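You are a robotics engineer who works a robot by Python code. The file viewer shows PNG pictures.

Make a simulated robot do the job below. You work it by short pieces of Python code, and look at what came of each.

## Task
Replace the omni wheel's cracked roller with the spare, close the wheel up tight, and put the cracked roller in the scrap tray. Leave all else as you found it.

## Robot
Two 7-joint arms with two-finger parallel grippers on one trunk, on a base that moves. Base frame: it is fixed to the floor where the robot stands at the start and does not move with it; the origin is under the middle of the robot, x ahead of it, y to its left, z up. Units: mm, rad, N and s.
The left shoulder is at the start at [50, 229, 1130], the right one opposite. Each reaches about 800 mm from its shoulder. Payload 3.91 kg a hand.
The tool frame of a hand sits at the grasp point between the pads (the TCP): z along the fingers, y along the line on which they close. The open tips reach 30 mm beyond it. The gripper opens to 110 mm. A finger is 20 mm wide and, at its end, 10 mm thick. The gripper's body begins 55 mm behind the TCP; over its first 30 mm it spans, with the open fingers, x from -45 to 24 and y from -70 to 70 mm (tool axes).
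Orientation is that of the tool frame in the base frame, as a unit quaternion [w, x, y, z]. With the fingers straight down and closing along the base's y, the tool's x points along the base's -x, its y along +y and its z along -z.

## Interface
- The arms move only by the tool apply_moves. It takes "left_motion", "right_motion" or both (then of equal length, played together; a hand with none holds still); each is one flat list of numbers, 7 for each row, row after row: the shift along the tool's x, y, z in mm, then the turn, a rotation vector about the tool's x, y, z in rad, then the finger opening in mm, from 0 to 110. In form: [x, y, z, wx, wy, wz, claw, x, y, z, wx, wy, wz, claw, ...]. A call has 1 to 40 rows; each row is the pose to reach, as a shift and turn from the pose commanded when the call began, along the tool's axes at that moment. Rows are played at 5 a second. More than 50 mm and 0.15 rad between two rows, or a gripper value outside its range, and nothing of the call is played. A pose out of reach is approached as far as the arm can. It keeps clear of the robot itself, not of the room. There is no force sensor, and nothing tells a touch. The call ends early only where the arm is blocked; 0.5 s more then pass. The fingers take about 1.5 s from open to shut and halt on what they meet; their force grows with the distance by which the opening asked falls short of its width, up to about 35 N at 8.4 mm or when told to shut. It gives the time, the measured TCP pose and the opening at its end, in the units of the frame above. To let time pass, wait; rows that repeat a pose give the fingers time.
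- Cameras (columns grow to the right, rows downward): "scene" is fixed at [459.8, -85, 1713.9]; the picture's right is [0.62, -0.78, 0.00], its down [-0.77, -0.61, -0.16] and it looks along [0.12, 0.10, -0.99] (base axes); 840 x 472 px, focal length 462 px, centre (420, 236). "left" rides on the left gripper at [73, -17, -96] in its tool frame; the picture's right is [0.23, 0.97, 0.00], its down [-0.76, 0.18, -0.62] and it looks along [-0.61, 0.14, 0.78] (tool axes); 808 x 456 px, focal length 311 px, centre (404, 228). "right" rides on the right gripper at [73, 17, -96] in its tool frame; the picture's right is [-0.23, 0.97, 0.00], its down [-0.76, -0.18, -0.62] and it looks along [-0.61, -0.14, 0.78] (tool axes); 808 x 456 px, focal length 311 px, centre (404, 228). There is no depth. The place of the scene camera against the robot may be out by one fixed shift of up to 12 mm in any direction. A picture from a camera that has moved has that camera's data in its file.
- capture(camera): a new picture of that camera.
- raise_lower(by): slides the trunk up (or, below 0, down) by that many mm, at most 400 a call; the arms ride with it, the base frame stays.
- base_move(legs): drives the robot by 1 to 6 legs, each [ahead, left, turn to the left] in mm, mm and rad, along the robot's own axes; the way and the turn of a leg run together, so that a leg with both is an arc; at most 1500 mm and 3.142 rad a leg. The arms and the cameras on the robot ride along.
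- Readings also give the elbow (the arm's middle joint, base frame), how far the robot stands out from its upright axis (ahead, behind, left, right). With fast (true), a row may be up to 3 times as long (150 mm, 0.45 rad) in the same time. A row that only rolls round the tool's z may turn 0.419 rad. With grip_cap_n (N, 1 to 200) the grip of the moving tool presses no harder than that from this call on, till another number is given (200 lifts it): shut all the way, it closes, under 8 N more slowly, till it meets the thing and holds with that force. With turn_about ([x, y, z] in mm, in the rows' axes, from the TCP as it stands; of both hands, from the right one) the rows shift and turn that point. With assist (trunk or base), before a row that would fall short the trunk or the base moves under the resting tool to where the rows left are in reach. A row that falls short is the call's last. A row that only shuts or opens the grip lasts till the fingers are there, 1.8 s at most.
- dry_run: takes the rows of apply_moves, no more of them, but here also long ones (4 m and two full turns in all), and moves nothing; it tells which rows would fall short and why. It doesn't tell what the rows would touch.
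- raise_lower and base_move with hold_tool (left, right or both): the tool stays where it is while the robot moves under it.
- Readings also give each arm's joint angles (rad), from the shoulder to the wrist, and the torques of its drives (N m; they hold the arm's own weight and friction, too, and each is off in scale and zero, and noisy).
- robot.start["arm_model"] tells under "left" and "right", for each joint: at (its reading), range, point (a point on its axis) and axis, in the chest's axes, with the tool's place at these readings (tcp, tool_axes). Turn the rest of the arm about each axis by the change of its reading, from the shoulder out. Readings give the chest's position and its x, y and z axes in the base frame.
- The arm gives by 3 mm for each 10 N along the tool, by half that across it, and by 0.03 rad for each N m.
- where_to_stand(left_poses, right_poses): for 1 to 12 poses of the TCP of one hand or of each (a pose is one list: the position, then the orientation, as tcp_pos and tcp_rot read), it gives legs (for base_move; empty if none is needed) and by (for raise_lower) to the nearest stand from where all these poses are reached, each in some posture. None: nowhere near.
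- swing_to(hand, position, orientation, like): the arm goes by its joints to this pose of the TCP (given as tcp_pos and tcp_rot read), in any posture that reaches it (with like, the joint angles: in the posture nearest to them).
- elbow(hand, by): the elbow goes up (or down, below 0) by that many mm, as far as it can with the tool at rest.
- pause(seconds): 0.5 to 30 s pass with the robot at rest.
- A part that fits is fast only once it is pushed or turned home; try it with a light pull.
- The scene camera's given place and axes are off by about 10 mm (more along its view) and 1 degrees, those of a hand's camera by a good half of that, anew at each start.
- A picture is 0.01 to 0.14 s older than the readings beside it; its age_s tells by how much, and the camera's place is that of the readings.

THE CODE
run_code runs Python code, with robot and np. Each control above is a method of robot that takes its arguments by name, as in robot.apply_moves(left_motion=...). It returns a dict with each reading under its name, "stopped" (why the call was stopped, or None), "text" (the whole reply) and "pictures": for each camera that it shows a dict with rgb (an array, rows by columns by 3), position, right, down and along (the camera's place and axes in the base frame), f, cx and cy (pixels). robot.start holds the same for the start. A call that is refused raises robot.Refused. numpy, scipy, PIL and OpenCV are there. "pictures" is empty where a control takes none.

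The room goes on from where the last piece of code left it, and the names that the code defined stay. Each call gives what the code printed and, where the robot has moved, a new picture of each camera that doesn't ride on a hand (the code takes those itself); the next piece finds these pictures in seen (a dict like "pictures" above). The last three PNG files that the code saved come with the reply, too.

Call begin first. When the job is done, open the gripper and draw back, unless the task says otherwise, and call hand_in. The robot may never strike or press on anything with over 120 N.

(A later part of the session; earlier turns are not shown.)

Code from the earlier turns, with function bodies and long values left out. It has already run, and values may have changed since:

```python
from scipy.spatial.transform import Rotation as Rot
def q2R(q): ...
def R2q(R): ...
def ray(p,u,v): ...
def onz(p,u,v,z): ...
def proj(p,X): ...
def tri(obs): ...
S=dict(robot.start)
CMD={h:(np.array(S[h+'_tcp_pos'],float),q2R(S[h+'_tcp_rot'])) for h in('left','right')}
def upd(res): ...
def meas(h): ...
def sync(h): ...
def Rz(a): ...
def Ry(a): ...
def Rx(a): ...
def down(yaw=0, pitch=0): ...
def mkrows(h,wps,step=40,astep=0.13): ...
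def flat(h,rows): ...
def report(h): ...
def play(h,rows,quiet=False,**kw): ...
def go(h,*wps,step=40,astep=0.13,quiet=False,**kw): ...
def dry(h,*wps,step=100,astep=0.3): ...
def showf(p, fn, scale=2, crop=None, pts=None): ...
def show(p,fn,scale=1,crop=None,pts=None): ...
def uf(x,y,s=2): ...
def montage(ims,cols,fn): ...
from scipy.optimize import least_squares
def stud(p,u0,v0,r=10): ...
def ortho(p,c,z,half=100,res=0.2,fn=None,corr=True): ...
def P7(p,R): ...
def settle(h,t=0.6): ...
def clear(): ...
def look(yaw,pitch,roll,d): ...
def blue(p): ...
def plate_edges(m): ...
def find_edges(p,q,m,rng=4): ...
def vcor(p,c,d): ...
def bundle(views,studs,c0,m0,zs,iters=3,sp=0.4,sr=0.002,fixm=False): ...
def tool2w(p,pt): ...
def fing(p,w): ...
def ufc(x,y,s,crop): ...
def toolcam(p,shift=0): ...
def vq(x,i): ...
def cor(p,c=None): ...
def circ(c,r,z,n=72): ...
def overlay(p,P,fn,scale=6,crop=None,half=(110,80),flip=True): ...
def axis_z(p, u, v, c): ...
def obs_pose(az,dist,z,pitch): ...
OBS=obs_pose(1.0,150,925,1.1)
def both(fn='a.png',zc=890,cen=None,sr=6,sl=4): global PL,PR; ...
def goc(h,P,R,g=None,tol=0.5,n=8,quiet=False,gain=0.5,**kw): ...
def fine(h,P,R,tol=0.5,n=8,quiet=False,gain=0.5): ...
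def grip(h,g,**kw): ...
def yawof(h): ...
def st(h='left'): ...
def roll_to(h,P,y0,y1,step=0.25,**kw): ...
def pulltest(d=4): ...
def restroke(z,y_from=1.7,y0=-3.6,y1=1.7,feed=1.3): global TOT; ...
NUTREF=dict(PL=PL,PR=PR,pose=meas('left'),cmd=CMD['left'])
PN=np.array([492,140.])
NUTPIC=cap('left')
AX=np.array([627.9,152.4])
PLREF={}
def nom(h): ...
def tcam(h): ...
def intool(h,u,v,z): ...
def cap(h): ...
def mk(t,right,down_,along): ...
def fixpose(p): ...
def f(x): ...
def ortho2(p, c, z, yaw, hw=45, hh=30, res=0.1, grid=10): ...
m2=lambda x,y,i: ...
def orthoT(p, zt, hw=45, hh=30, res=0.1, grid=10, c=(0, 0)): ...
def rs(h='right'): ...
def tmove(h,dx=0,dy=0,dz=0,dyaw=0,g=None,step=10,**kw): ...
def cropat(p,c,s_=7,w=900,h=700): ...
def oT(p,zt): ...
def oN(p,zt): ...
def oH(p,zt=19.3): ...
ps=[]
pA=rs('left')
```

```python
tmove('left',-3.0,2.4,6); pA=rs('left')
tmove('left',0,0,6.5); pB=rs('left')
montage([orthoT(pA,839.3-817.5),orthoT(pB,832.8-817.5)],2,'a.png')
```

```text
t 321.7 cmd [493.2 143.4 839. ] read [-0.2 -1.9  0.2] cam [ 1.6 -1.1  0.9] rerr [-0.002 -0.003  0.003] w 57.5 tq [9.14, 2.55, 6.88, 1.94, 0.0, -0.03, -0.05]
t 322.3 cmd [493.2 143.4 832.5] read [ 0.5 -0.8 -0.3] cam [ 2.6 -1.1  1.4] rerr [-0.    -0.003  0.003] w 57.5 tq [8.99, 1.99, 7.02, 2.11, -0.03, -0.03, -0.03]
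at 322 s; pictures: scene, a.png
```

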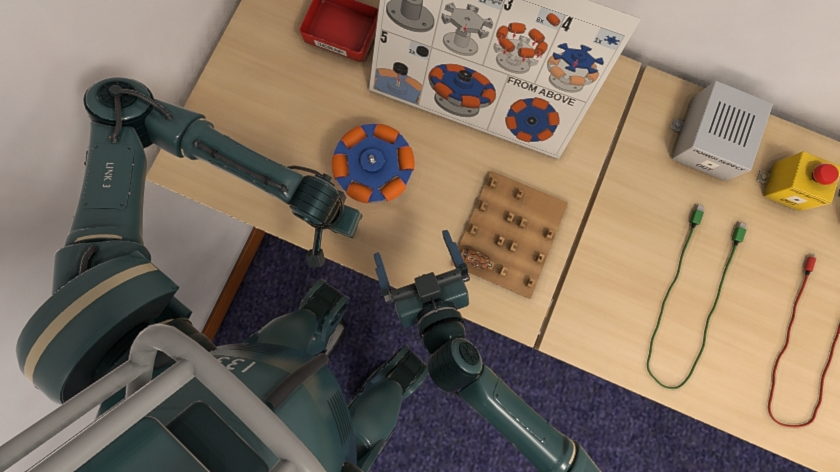

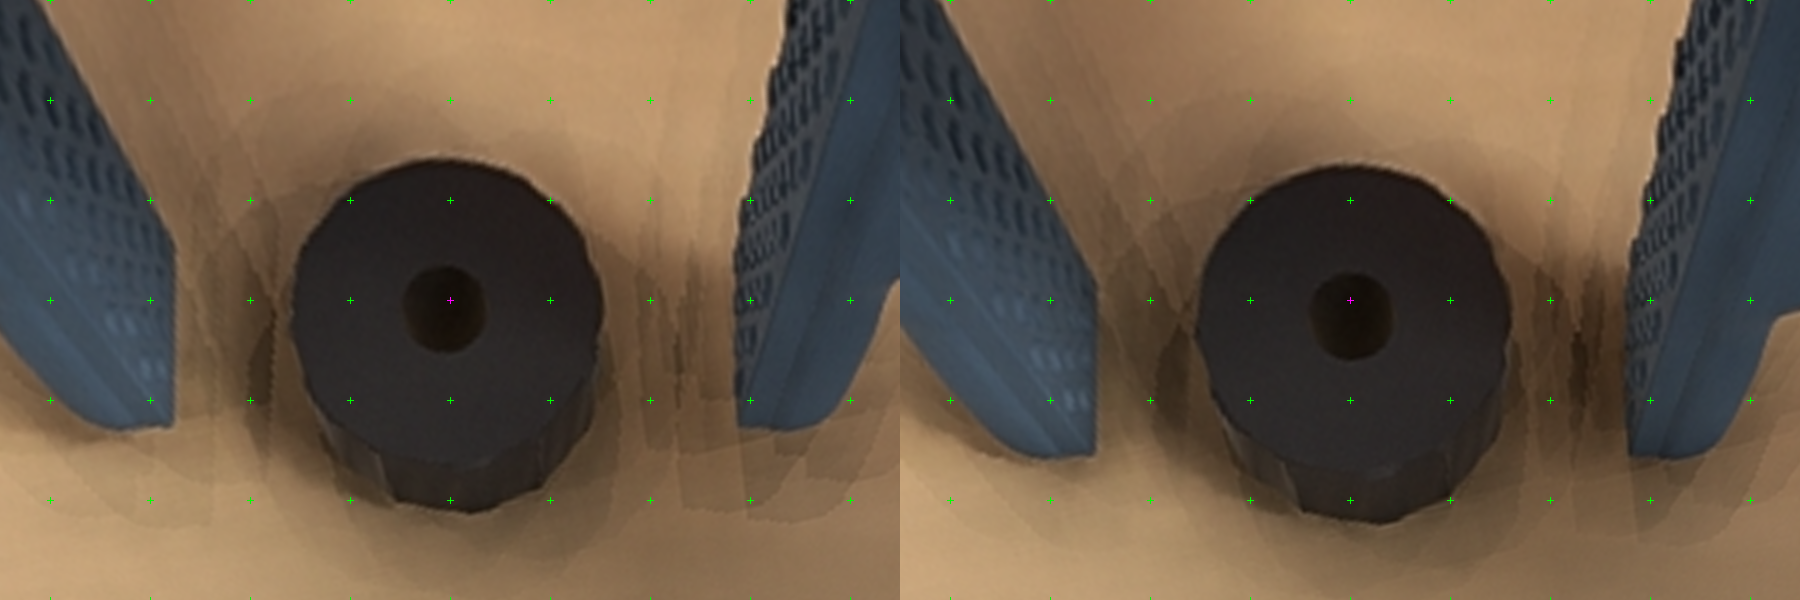

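```python
tmove('left',1.2,0,0.3); pA=rs('left')
grip('left',0,quiet=True); pB=rs('left')
tmove('left',0,0,-15); pC=rs('left')
montage([orthoT(p,15.0) for p in(pA,pB,pC,NUTREF['PL2'])],2,'a.png')
```

```text
t 322.7 cmd [492.  143.  832.2] read [ 1.  -2.6 -0.5] cam [ 2.  -1.9 -0.1] rerr [-0.001 -0.004  0.004] w 57.5 tq [8.98, 2.13, 6.91, 2.26, -0.05, -0.09, 0.06]
t 323.7 cmd [492.  143.  832.2] read [ 0.9 -2.8 -0.6] cam [ 1.8 -2.1 -0.1] rerr [-0.001 -0.004  0.004] w 30.4 tq [9.47, 2.58, 6.94, 2.11, 0.05, -0.07, 0.0]
t 324.5 cmd [492.  143.  847.2] read [ 0.9 -0.5  0. ] cam [ 2.1 -1.9 -0.2] rerr [-0.001 -0.004  0.002] w 30.4 tq [10.03, 2.71, 7.37, 2.34, 0.12, -0.17, -0.02]
at 325 s; pictures: scene, a.png
```

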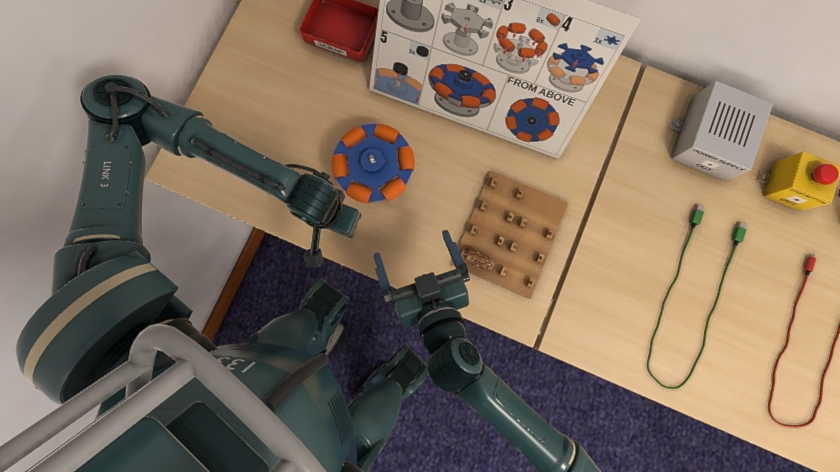

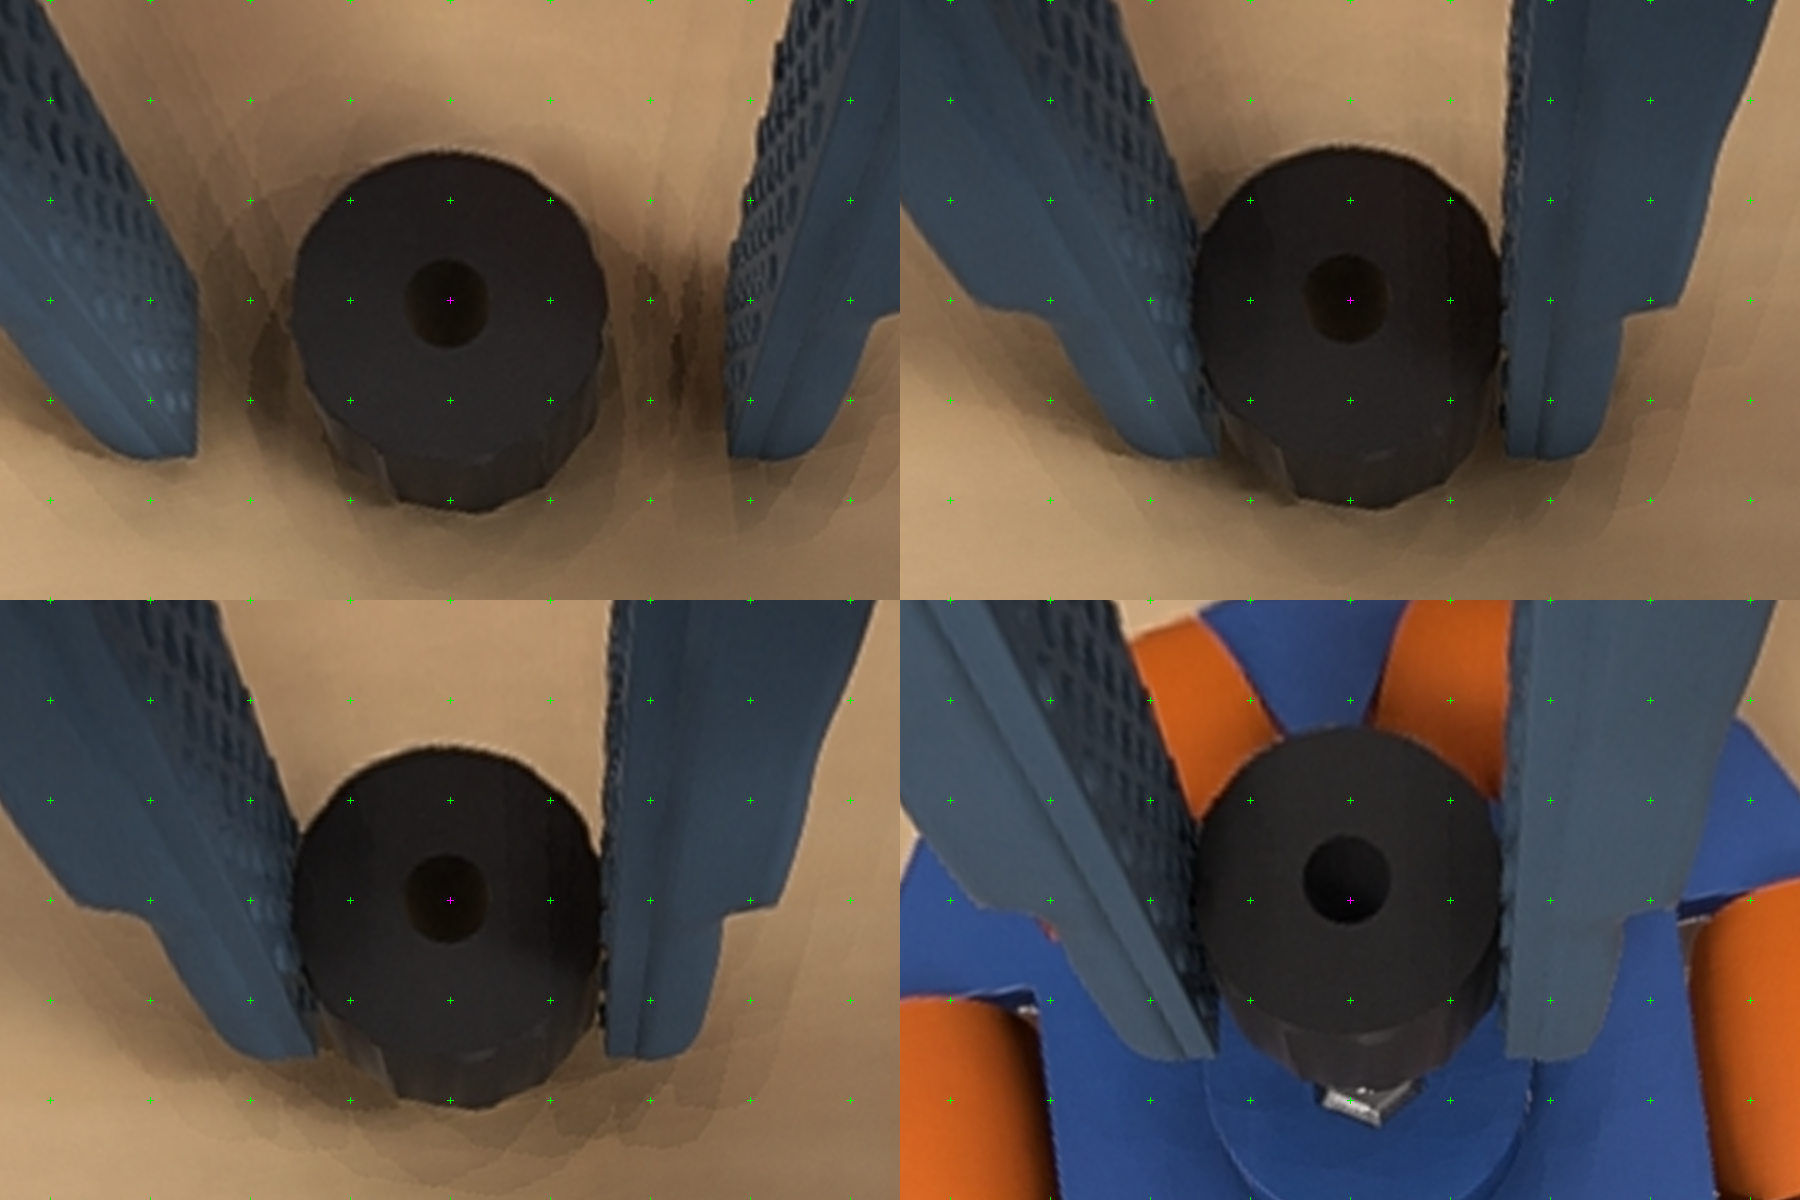

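```python
def axis_tool(p,verbose=True):
    # wheel axis in the tool frame, from plate edges; rotation of tool taken from reading
    q0=cor(p)
    m=np.array([628.1,152.8,867.4,-1.831,47.6,22.66])
    for it in range(3):
        E=find_edges(p,q0,m,8 if it==0 else 3)
        idx=np.array([e[0] for e in E]);uv=np.array([e[1] for e in E]);nn=np.array([e[2] for e in E])
        def f(x):
            mm=np.r_[x,m[4:]]; return np.r_[((proj(q0,plate_edges(mm)[0][idx])-uv)*nn).sum(1)/0.5,(x[2]-867.4)/1.0]
        s=least_squares(f,m[:4],loss='soft_l1',x_scale=[1,1,1,.01]); m[:4]=s.x
    top=np.r_[m[:2],m[2]+29.6]; t=p['tR'].T@(top-p['tp'])
    if verbose: print('stud top in tool',t.round(2),'n',len(idx),'rms',np.sqrt(np.mean(s.fun**2)).round(2),'th',m[3].round(3))
    return t
for p in(NUTREF['PL'],NUTREF['PL2']): fixpose(p); axis_tool(p)
go('left',([*PN,900],),([*PN,965],),([*AX,965],down(0.6)),([*AX,965],down(1.7)),step=30,astep=0.14,quiet=True); print(clear())
go('right',OBS,quiet=True)
go('left',([*AX,945],),([*AX,935],),(None,),step=10,quiet=True); pA=rs('left'); t=axis_tool(pA)
both(zc=897)
```

```text
stud top in tool [-1.9  -0.21 23.75] n 63 rms 0.98 th -1.833
stud top in tool [-0.69  1.98 37.36] n 57 rms 0.96 th -1.832
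127
t 330.6 cmd [627.9 152.4 935. ] read [-0.8 -0.8 -0.4] cam [1.4 0.1 1.1] rerr [-0.     0.001  0.001] w 30.4 tq [13.19, 1.27, 8.55, 0.88, -0.05, -0.02, 0.04]
stud top in tool [-0.58  1.2  38.48] n 57 rms 0.98 th -1.829
at 331 s; pictures: scene, a.png
```

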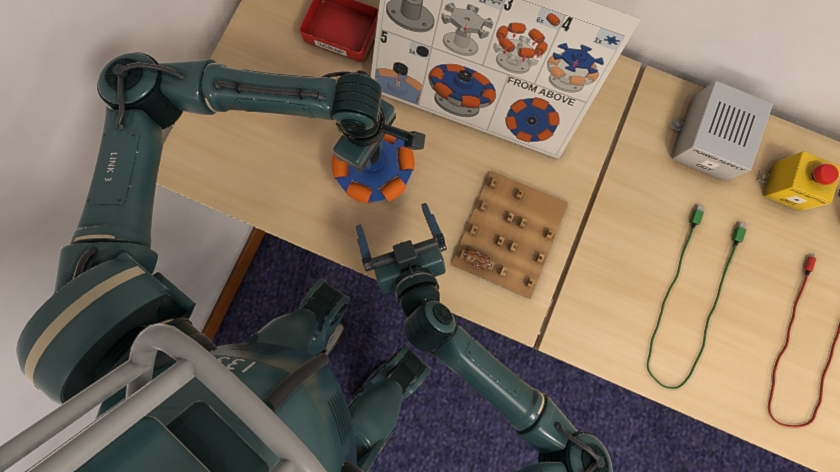

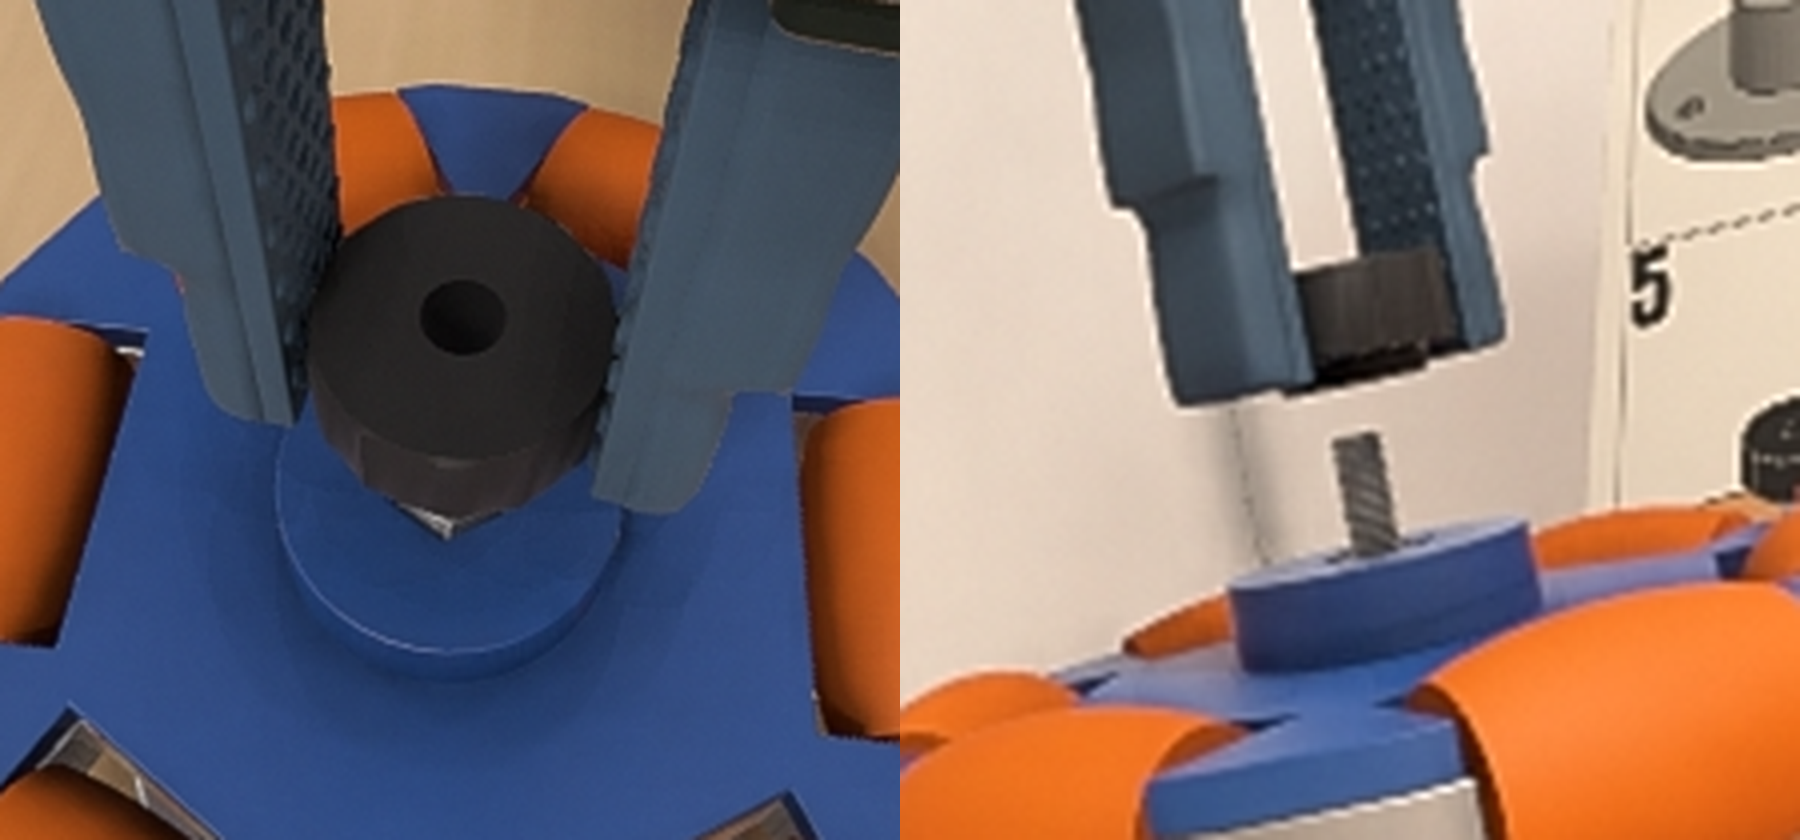

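```python
def servo(target=(0,0.1),tol=0.35,n=5,dz=0):
    for i in range(n):
        p=cap('left'); t=axis_tool(p); e=t[:2]-np.array(target)
        if np.linalg.norm(e)<tol: break
        tmove('left',0.6*e[0],0.6*e[1],dz if i==0 else 0)
    return t
t=servo(dz=3.5)
both('b.png',zc=897)
for dz in(3,3,3,3):
    tmove('left',0,0,dz); p=rs('left'); t=axis_tool(p)
    if t[2]-(CMD['left'][0][2]-897)>2.5: break
both(zc=890)
```

```text
stud top in tool [-0.58  1.2  38.48] n 57 rms 0.97 th -1.829
stud top in tool [-0.87  0.97 34.94] n 58 rms 0.94 th -1.829
stud top in tool [-0.33  0.75 34.69] n 57 rms 0.95 th -1.83
stud top in tool [ 0.04  0.61 34.66] n 57 rms 0.95 th -1.83
stud top in tool [-0.48 -0.27 34.67] n 57 rms 0.97 th -1.831
t 333.6 cmd [626.1 153.5 928.5] read [ 0.2 -1.  -0.2] cam [ 0.2 -0.9  0.7] rerr [-0.001 -0.001  0.001] w 30.4 tq [12.87, 1.74, 8.48, 1.12, -0.03, 0.01, -0.04]
stud top in tool [ 0.15 -0.64 32.55] n 57 rms 0.97 th -1.83
t 334.2 cmd [626.1 153.5 925.5] read [1.  0.4 0.5] cam [0.9 0.4 0.8] rerr [-0.001  0.001  0.002] w 30.4 tq [12.34, 0.79, 8.1, 1.27, 0.32, -0.01, -0.03]
stud top in tool [ 0.73  0.   29.61] n 57 rms 1.02 th -1.83
t 334.6 cmd [626.1 153.5 922.5] read [-0.5 -1.2  1.2] cam [1.2 0.4 0.8] rerr [ 0.001 -0.001  0.002] w 30.4 tq [11.92, 0.69, 7.93, 1.45, 0.59, -0.01, -0.02]
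stud top in tool [ 0.58 -0.04 26.42] n 61 rms 0.97 th -1.829
t 335.1 cmd [626.1 153.5 919.5] read [ 0.4 -0.4  0.8] cam [ 1.6 -0.7  0.8] rerr [0.002 0.001 0.001] w 30.4 tq [12.3, 0.25, 8.17, 1.45, 0.61, 0.24, -0.01]
stud top in tool [ 0.35  0.14 23.19] n 58 rms 1.03 th -1.831
at 335 s; pictures: scene, b.png, a.png
```

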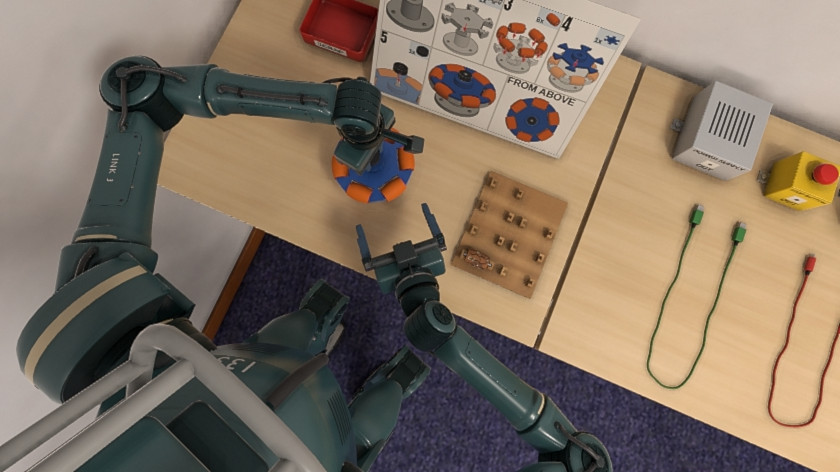

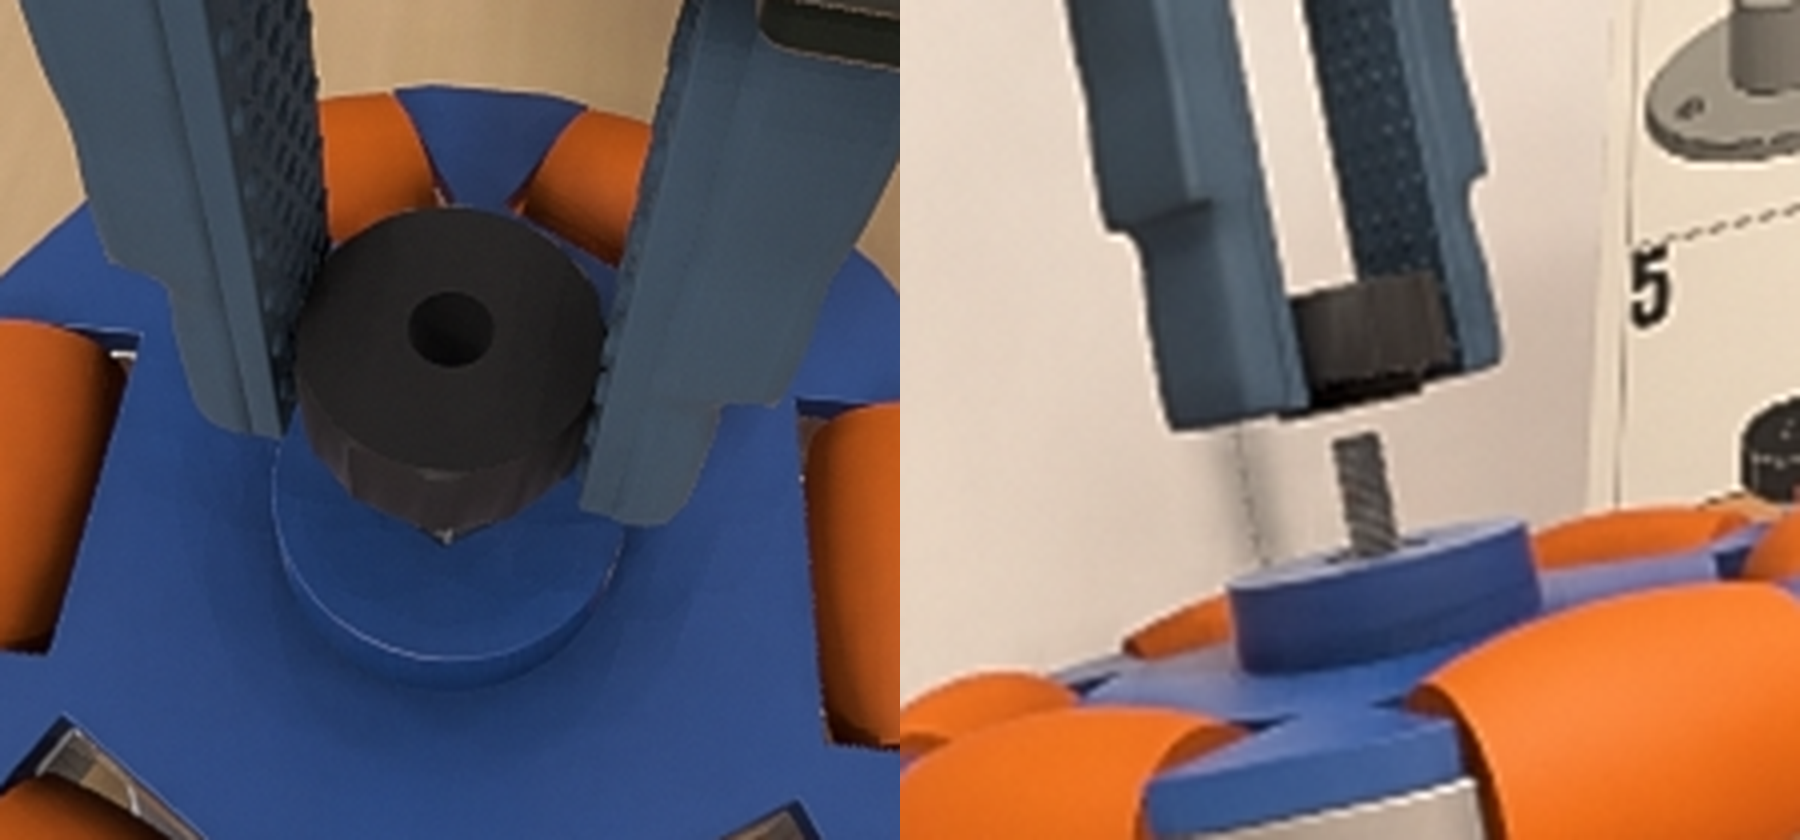

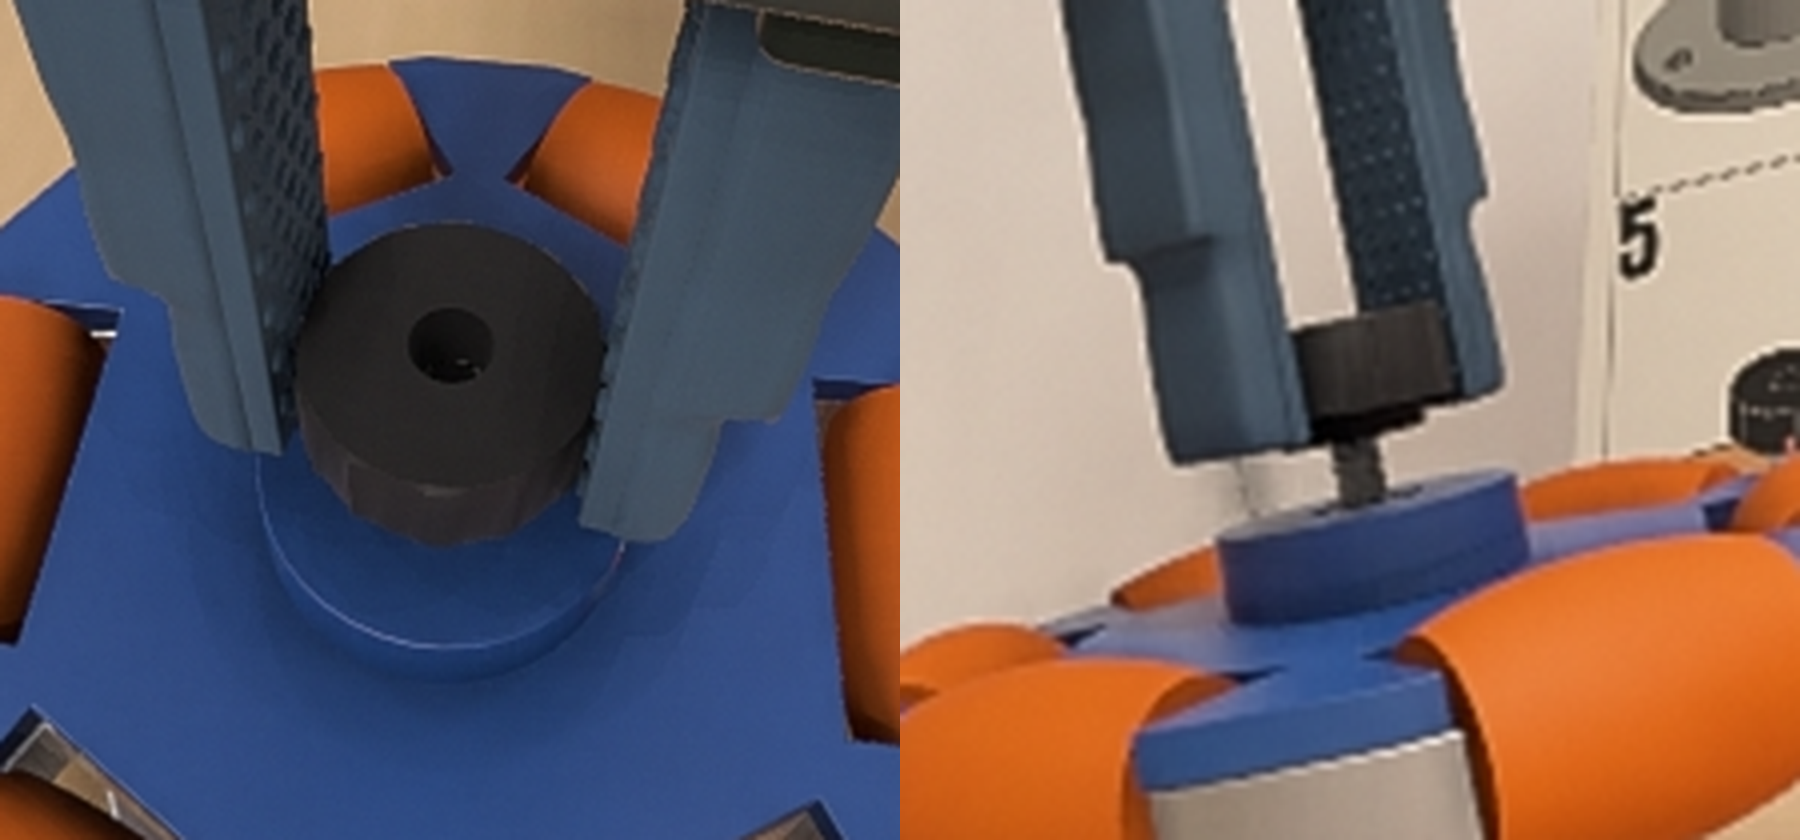

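```python
AX=np.array([627.3,152.7])
for z in(917.5,916,914.5):
    go('left',([*AX,z],),(None,),quiet=True); p=rs('left'); t=axis_tool(p)
y=1.7; z=914.5
for y1 in(0.6,-0.8,-2.2,-3.6):
    z-=(y-y1)/2/np.pi*1.25
    r_=roll_to('left',[*AX,z],y,y1,0.15); y=y1; p=rs('left'); t=axis_tool(p)
    if r_['stopped']: break
TIGHT=5.3
both(zc=890)
```

```text
t 335.7 cmd [627.3 152.7 917.5] read [-0.2  0.1 -0.2] cam [0.1 0.9 1.3] rerr [ 0.003  0.001 -0.001] w 30.3 tq [11.9, 0.49, 8.49, 1.59, 0.87, 0.53, -0.05]
stud top in tool [ 0.42  0.33 20.7 ] n 61 rms 1.04 th -1.833
t 336.1 cmd [627.3 152.7 916. ] read [ 0.3 -0.1 -0.1] cam [0.4 1.5 1.9] rerr [ 0.004 -0.     0.003] w 30.3 tq [12.8, -0.34, 8.77, 1.66, 0.82, 0.37, 0.0]
stud top in tool [ 0.68  0.46 19.77] n 63 rms 1.03 th -1.828
t 336.7 cmd [627.3 152.7 914.5] read [ 0.3 -0.1  1.4] cam [0.4 1.5 3.3] rerr [ 0.003 -0.002  0.003] w 30.3 tq [10.13, -0.09, 7.38, 1.5, 0.54, 0.66, -0.01]
stud top in tool [ 0.69  0.46 19.77] n 62 rms 1.03 th -1.828
t 338.7 cmd [627.3 152.7 914.3] read [1.  0.4 1.4] cam [1.3 0.1 1.6] rerr [ 0.001 -0.003  0.006] w 30.3 tq [11.54, 0.18, 7.68, 1.3, 0.68, 0.5, -0.01]
stud top in tool [ 0.77  0.16 19.46] n 60 rms 1.11 th -1.838
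t 341.0 cmd [627.3 152.7 914. ] read [-1.2 -0.8  3.3] cam [ 1.  -0.6  3. ] rerr [-0.006  0.001  0.004] w 30.3 tq [10.68, 0.37, 7.04, 1.57, 0.41, 0.03, -0.04]
stud top in tool [ 0.49 -0.15 18.81] n 51 rms 0.95 th -1.843
t 343.3 cmd [627.3 152.7 913.7] read [-0.2 -1.2  2.4] cam [ 0.6 -2.   2.5] rerr [0.001 0.003 0.002] w 30.0 tq [11.99, 0.78, 7.47, 0.22, -0.36, 0.44, 0.01]
stud top in tool [ 0.21  0.08 18.27] n 57 rms 1.05 th -1.842
t 345.6 cmd [627.3 152.7 913.4] read [-2.1 -0.9  3. ] cam [-0.5  1.4  2.5] rerr [0.003 0.001 0.003] w 30.0 tq [11.17, -1.22, 8.13, 0.2, -0.11, 1.27, -0.04]
stud top in tool [ 0.36  0.57 18.39] n 59 rms 0.98 th -1.839
at 346 s; pictures: scene, a.png
```

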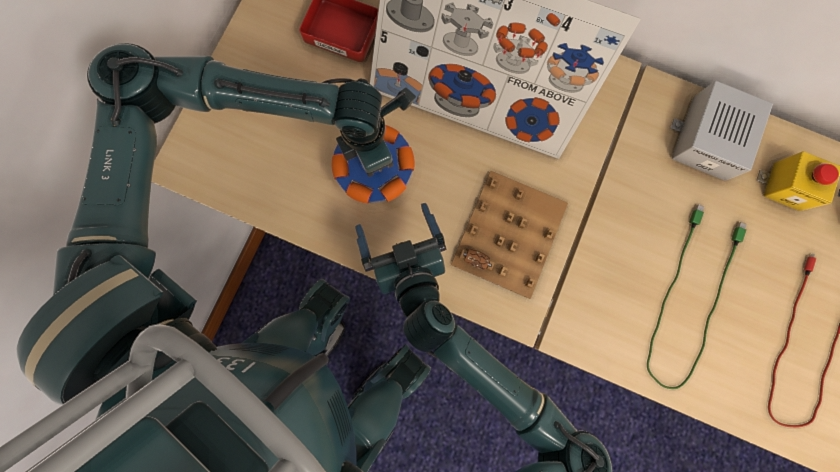

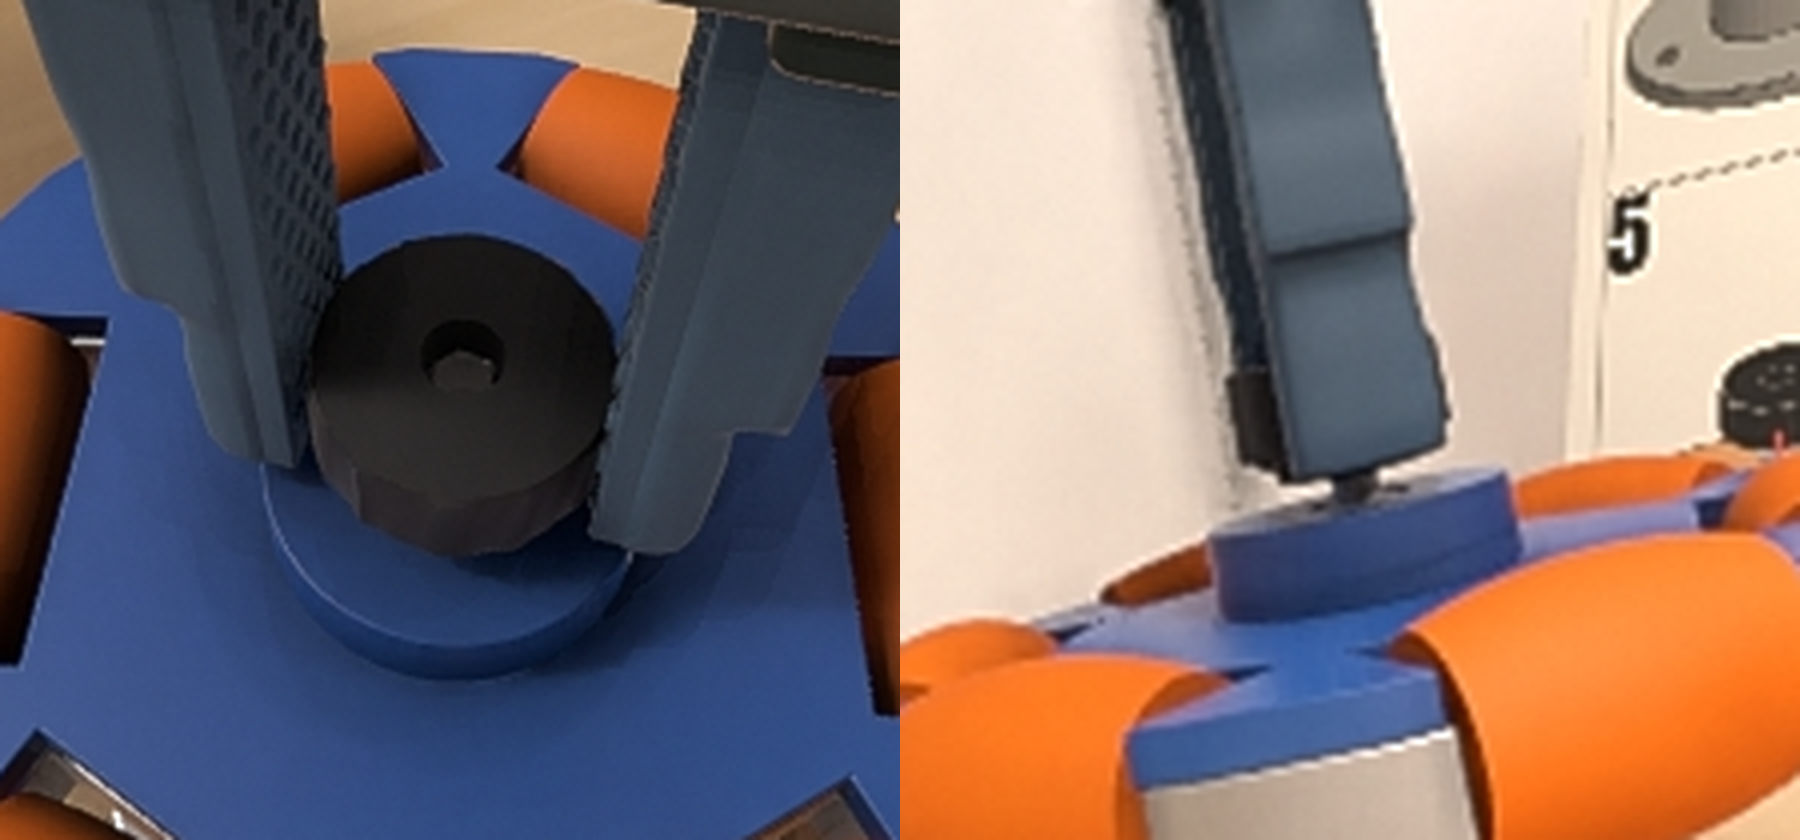

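```python
go('left',([*AX,919],),(None,),quiet=True); p=rs('left'); t=axis_tool(p)
def regrip(z,y_from=-3.6,y0=1.7):
    go('left',([*AX,z],),quiet=True)
    grip('left',44,quiet=True)
    r_=roll_to('left',[*AX,z],y_from,y0,0.38)
    go('left',(None,),quiet=True)
    t=servo(target=(0.3,0.2),tol=0.6,n=3)
    grip('left',0,quiet=True)
    return r_
z=915.3
if t[2]<20.2:
    for k in range(2):
        regrip(z); p=rs('left'); t=axis_tool(p)
        r_=roll_to('left',[*AX,z-1.06-0.7],1.7,-3.6,0.2); TIGHT+=5.3; z-=1.06
        p=rs('left'); t=axis_tool(p); print('total',TIGHT,clear())
        if r_['stopped']: break
both(zc=890)
```

```text
t 346.0 cmd [627.3 152.7 919. ] read [-2.1 -0.9 -2.6] cam [-0.5  1.4 -3. ] rerr [0.004 0.002 0.003] w 30.0 tq [16.26, -0.38, 11.82, 1.64, 0.4, 0.84, 0.03]
stud top in tool [ 0.35  0.58 18.45] n 59 rms 0.94 th -1.832
stud top in tool [-1.72  0.77 18.31] n 58 rms 0.94 th -1.832
stud top in tool [-0.77  0.45 18.38] n 58 rms 0.97 th -1.831
stud top in tool [ 0.13  0.64 18.28] n 59 rms 1.08 th -1.829
t 353.7 cmd [626.6 154.5 915.3] read [ 0.7 -1.8 -0.8] cam [ 0.6 -1.8  1.2] rerr [ 0.    -0.002  0.001] w 30.1 tq [13.38, 1.92, 8.52, 0.59, -0.18, -0.04, 0.0]
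stud top in tool [ 0.62  0.48 18.38] n 62 rms 1.04 th -1.829
t 360.3 cmd [627.3 152.7 913.5] read [-1.6 -1.   1. ] cam [-0.2  1.3  0.3] rerr [ 0.003  0.    -0.001] w 30.1 tq [13.59, 0.59, 9.33, 0.6, -0.25, 0.85, -0.01]
stud top in tool [ 0.28  0.54 17.07] n 62 rms 0.95 th -1.841
total 10.6 124
stud top in tool [-0.85  0.05 18.94] n 59 rms 0.96 th -1.831
stud top in tool [-0.8   0.05 18.82] n 60 rms 0.94 th -1.831
stud top in tool [-0.3   0.98 17.92] n 56 rms 1.0 th -1.832
t 368.4 cmd [626.8 154.4 914.2] read [ 0.3 -3.   0.1] cam [ 2.1 -2.1  2.5] rerr [ 0.001  0.001 -0.003] w 29.8 tq [12.73, 1.52, 8.25, 1.22, 0.29, -0.19, -0.01]
stud top in tool [-0.66  0.53 17.88] n 63 rms 1.02 th -1.832
t 374.9 cmd [627.3 152.7 912.5] read [-0.5 -0.2  0.3] cam [ 1.1 -0.5  2.4] rerr [ 0.004 -0.003 -0.003] w 29.8 tq [12.84, 0.17, 8.8, 1.48, 0.52, 0.61, -0.03]
stud top in tool [-0.99  0.58 16.68] n 61 rms 1.0 th -1.835
total 15.899999999999999 123
at 375 s; pictures: scene, a.png
```

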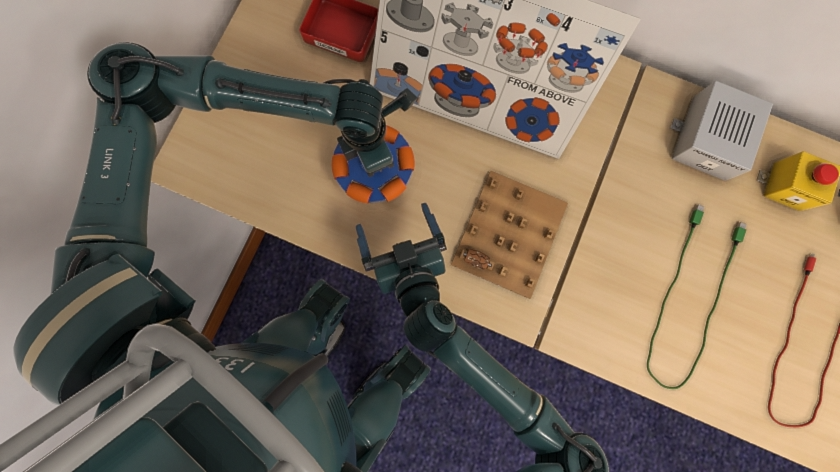

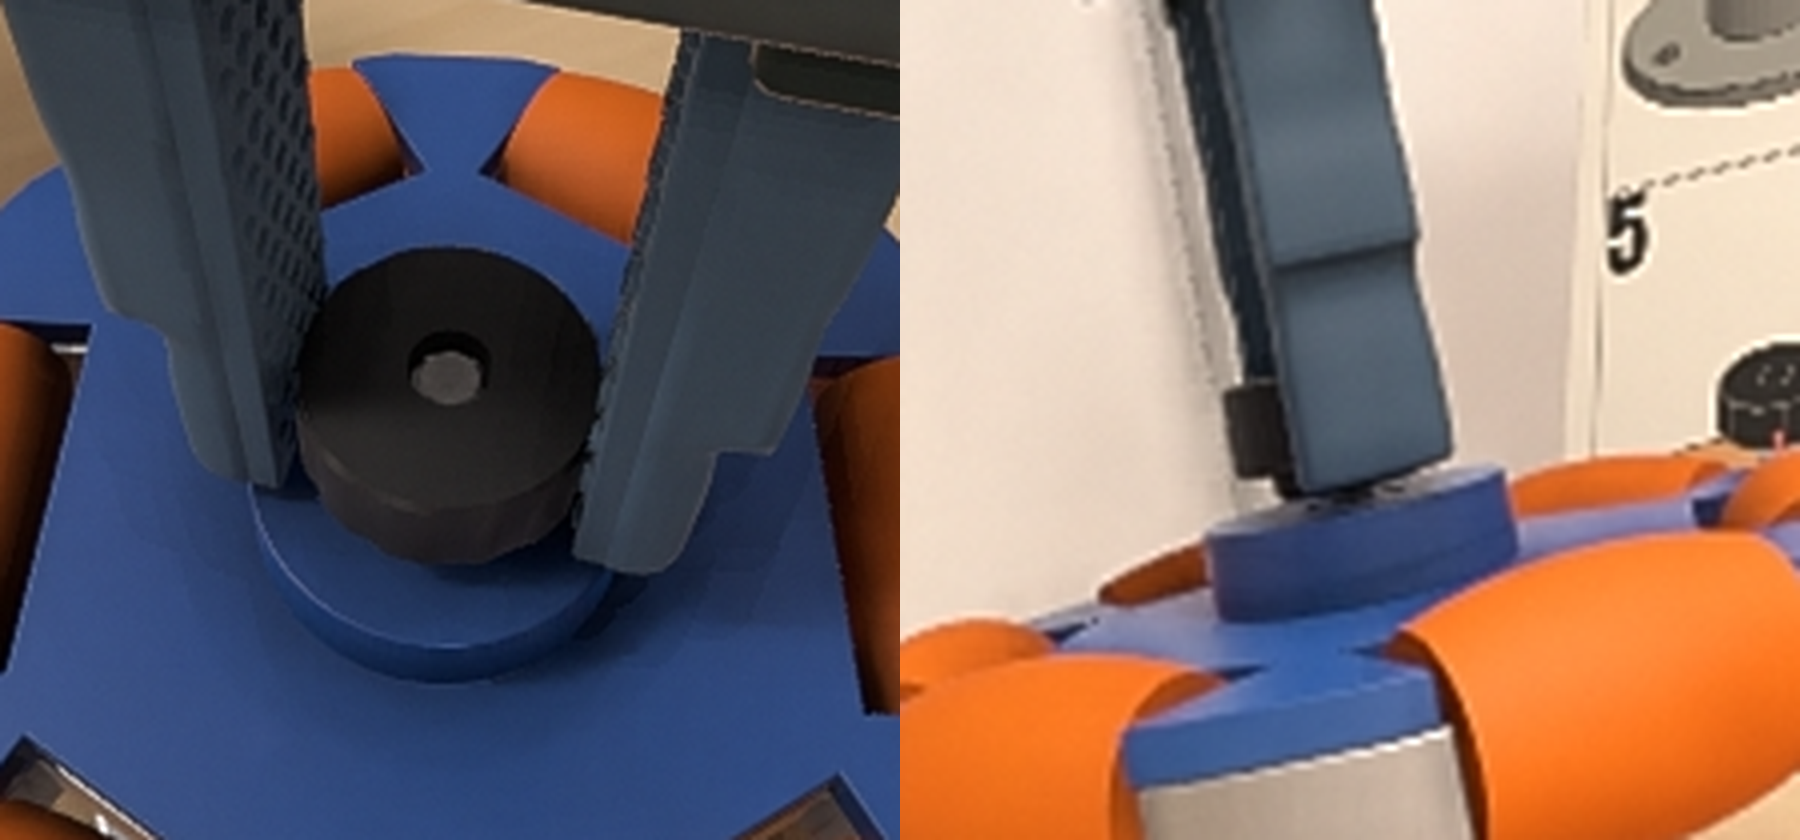

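```python
def tq7(n=3):
    v=[S['left_joint torques'][6]]
    for i in range(n-1):
        settle('left',0.5); v.append(S['left_joint torques'][6])
    return np.mean(v)
def yerr():
    return Rot.from_matrix(meas('left')[1]@CMD['left'][1].T).as_rotvec()[2]
def tighten(z,step,y=1.7,yend=-3.6,lim=0.2):
    global TIGHT
    while y>yend+1e-6:
        y1=max(yend,y-step); z-=(y-y1)/2/np.pi*1.25
        r_=roll_to('left',[*AX,z],y,y1,0.12); TIGHT+=y-y1; y=y1
        t7=S['left_joint torques'][6]
        print('total %.2f yaw %.2f tq7 %.2f yerr %.3f w %.1f'%(TIGHT,y,t7,yerr(),S['left_gripper_width']))
        if r_['stopped'] or abs(t7)>lim: break
    return y,z
z=912.8
regrip(z); p=rs('left'); t=axis_tool(p)
y,z=tighten(z-0.3,0.6)
p=rs('left'); t=axis_tool(p)
both(zc=890)
```

```text
stud top in tool [-1.63  0.99 16.15] n 54 rms 0.98 th -1.834
stud top in tool [ 0.03  0.04 16.24] n 57 rms 0.96 th -1.83
t 382.0 cmd [626.7 153.8 912.8] read [ 0.1 -1.1 -0.3] cam [ 2.  -0.6  1. ] rerr [ 0.005 -0.002  0.001] w 30.5 tq [12.76, 1.44, 8.0, 1.33, 0.34, -0.3, 0.0]
stud top in tool [ 0.06  0.46 16.29] n 60 rms 1.03 th -1.829
total 16.50 yaw 1.10 tq7 -0.04 yerr 0.010 w 30.5
total 17.10 yaw 0.50 tq7 -0.05 yerr 0.007 w 30.5
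total 17.70 yaw -0.10 tq7 -0.06 yerr 0.006 w 30.5
total 18.30 yaw -0.70 tq7 -0.08 yerr 0.006 w 30.5
total 18.90 yaw -1.30 tq7 0.00 yerr 0.006 w 30.5
total 19.50 yaw -1.90 tq7 -0.02 yerr 0.005 w 30.5
total 20.10 yaw -2.50 tq7 -0.06 yerr 0.003 w 30.5
total 20.70 yaw -3.10 tq7 -0.06 yerr 0.000 w 30.5
total 21.20 yaw -3.60 tq7 -0.07 yerr -0.001 w 30.5
t 394.6 cmd [627.3 152.7 911.4] read [-0.7 -0.5  0.4] cam [-0.1  0.3  1. ] rerr [ 0.003 -0.001 -0.003] w 30.5 tq [14.29, 0.92, 9.22, 0.04, -0.45, 0.58, -0.07]
stud top in tool [-0.17  0.51 15.07] n 61 rms 0.99 th -1.839
at 395 s; pictures: scene, a.png
```

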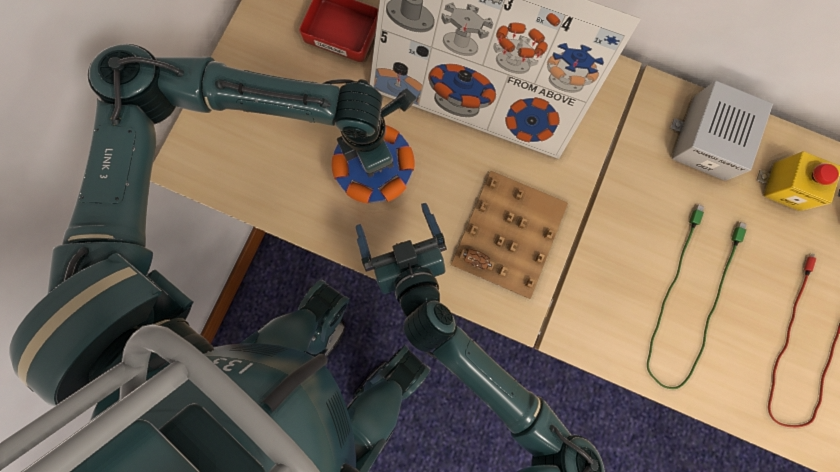

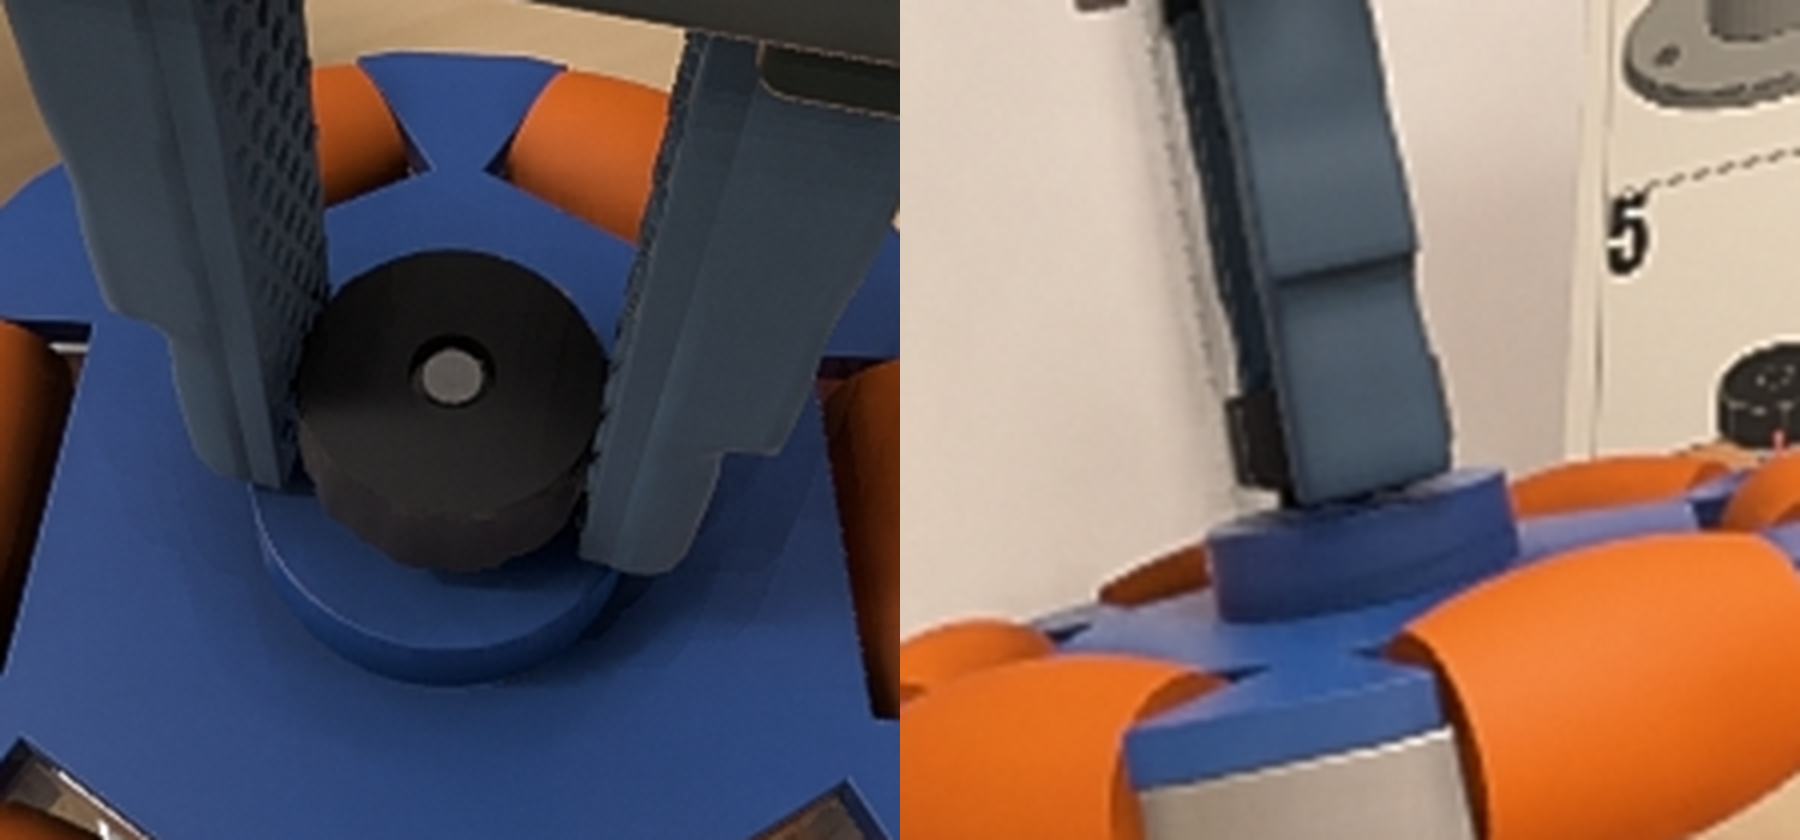

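```python
z=911.7
regrip(z); p=rs('left'); t=axis_tool(p)
y,z=tighten(z-0.2,0.25,lim=0.22)
p=rs('left'); t=axis_tool(p)
both(zc=890)
```

```text
stud top in tool [-1.21  0.64 15.31] n 57 rms 0.96 th -1.831
stud top in tool [-1.21  0.65 15.35] n 58 rms 0.94 th -1.831
stud top in tool [-1.25  0.61 15.33] n 58 rms 0.95 th -1.831
t 403.1 cmd [626.2 155.3 911.7] read [ 0.9 -2.2  1. ] cam [ 1.1 -0.7  1. ] rerr [-0.001 -0.     0.001] w 30.5 tq [12.72, 1.84, 8.4, 1.2, 0.02, -0.05, 0.02]
stud top in tool [ 0.52  0.52 15.42] n 61 rms 1.02 th -1.83
total 21.45 yaw 1.45 tq7 -0.03 yerr 0.002 w 30.5
total 21.70 yaw 1.20 tq7 -0.05 yerr 0.005 w 30.5
total 21.95 yaw 0.95 tq7 -0.06 yerr 0.004 w 30.5
total 22.20 yaw 0.70 tq7 -0.04 yerr 0.004 w 30.5
total 22.45 yaw 0.45 tq7 -0.07 yerr 0.008 w 30.5
total 22.70 yaw 0.20 tq7 -0.02 yerr 0.002 w 30.5
total 22.95 yaw -0.05 tq7 -0.02 yerr 0.000 w 30.5
total 23.20 yaw -0.30 tq7 -0.07 yerr 0.007 w 30.5
total 23.45 yaw -0.55 tq7 -0.01 yerr -0.001 w 30.5
total 23.70 yaw -0.80 tq7 -0.05 yerr 0.003 w 30.5
total 23.95 yaw -1.05 tq7 -0.03 yerr 0.005 w 30.5
total 24.20 yaw -1.30 tq7 -0.07 yerr -0.001 w 30.5
total 24.45 yaw -1.55 tq7 -0.04 yerr 0.000 w 30.5
total 24.70 yaw -1.80 tq7 -0.08 yerr 0.001 w 30.5
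total 24.95 yaw -2.05 tq7 -0.09 yerr 0.004 w 30.5
total 25.20 yaw -2.30 tq7 -0.19 yerr 0.003 w 30.5
total 25.45 yaw -2.55 tq7 -0.24 yerr 0.013 w 30.5
t 418.5 cmd [627.3 152.7 910.7] read [-0.6 -0.7  0.8] cam [0.6 0.7 2. ] rerr [0.    0.002 0.012] w 30.5 tq [15.24, 0.77, 9.89, 1.25, -0.24, 0.47, -0.24]
stud top in tool [-0.03  0.3  14.21] n 58 rms 1.04 th -1.835
at 418 s; pictures: scene, a.png
```

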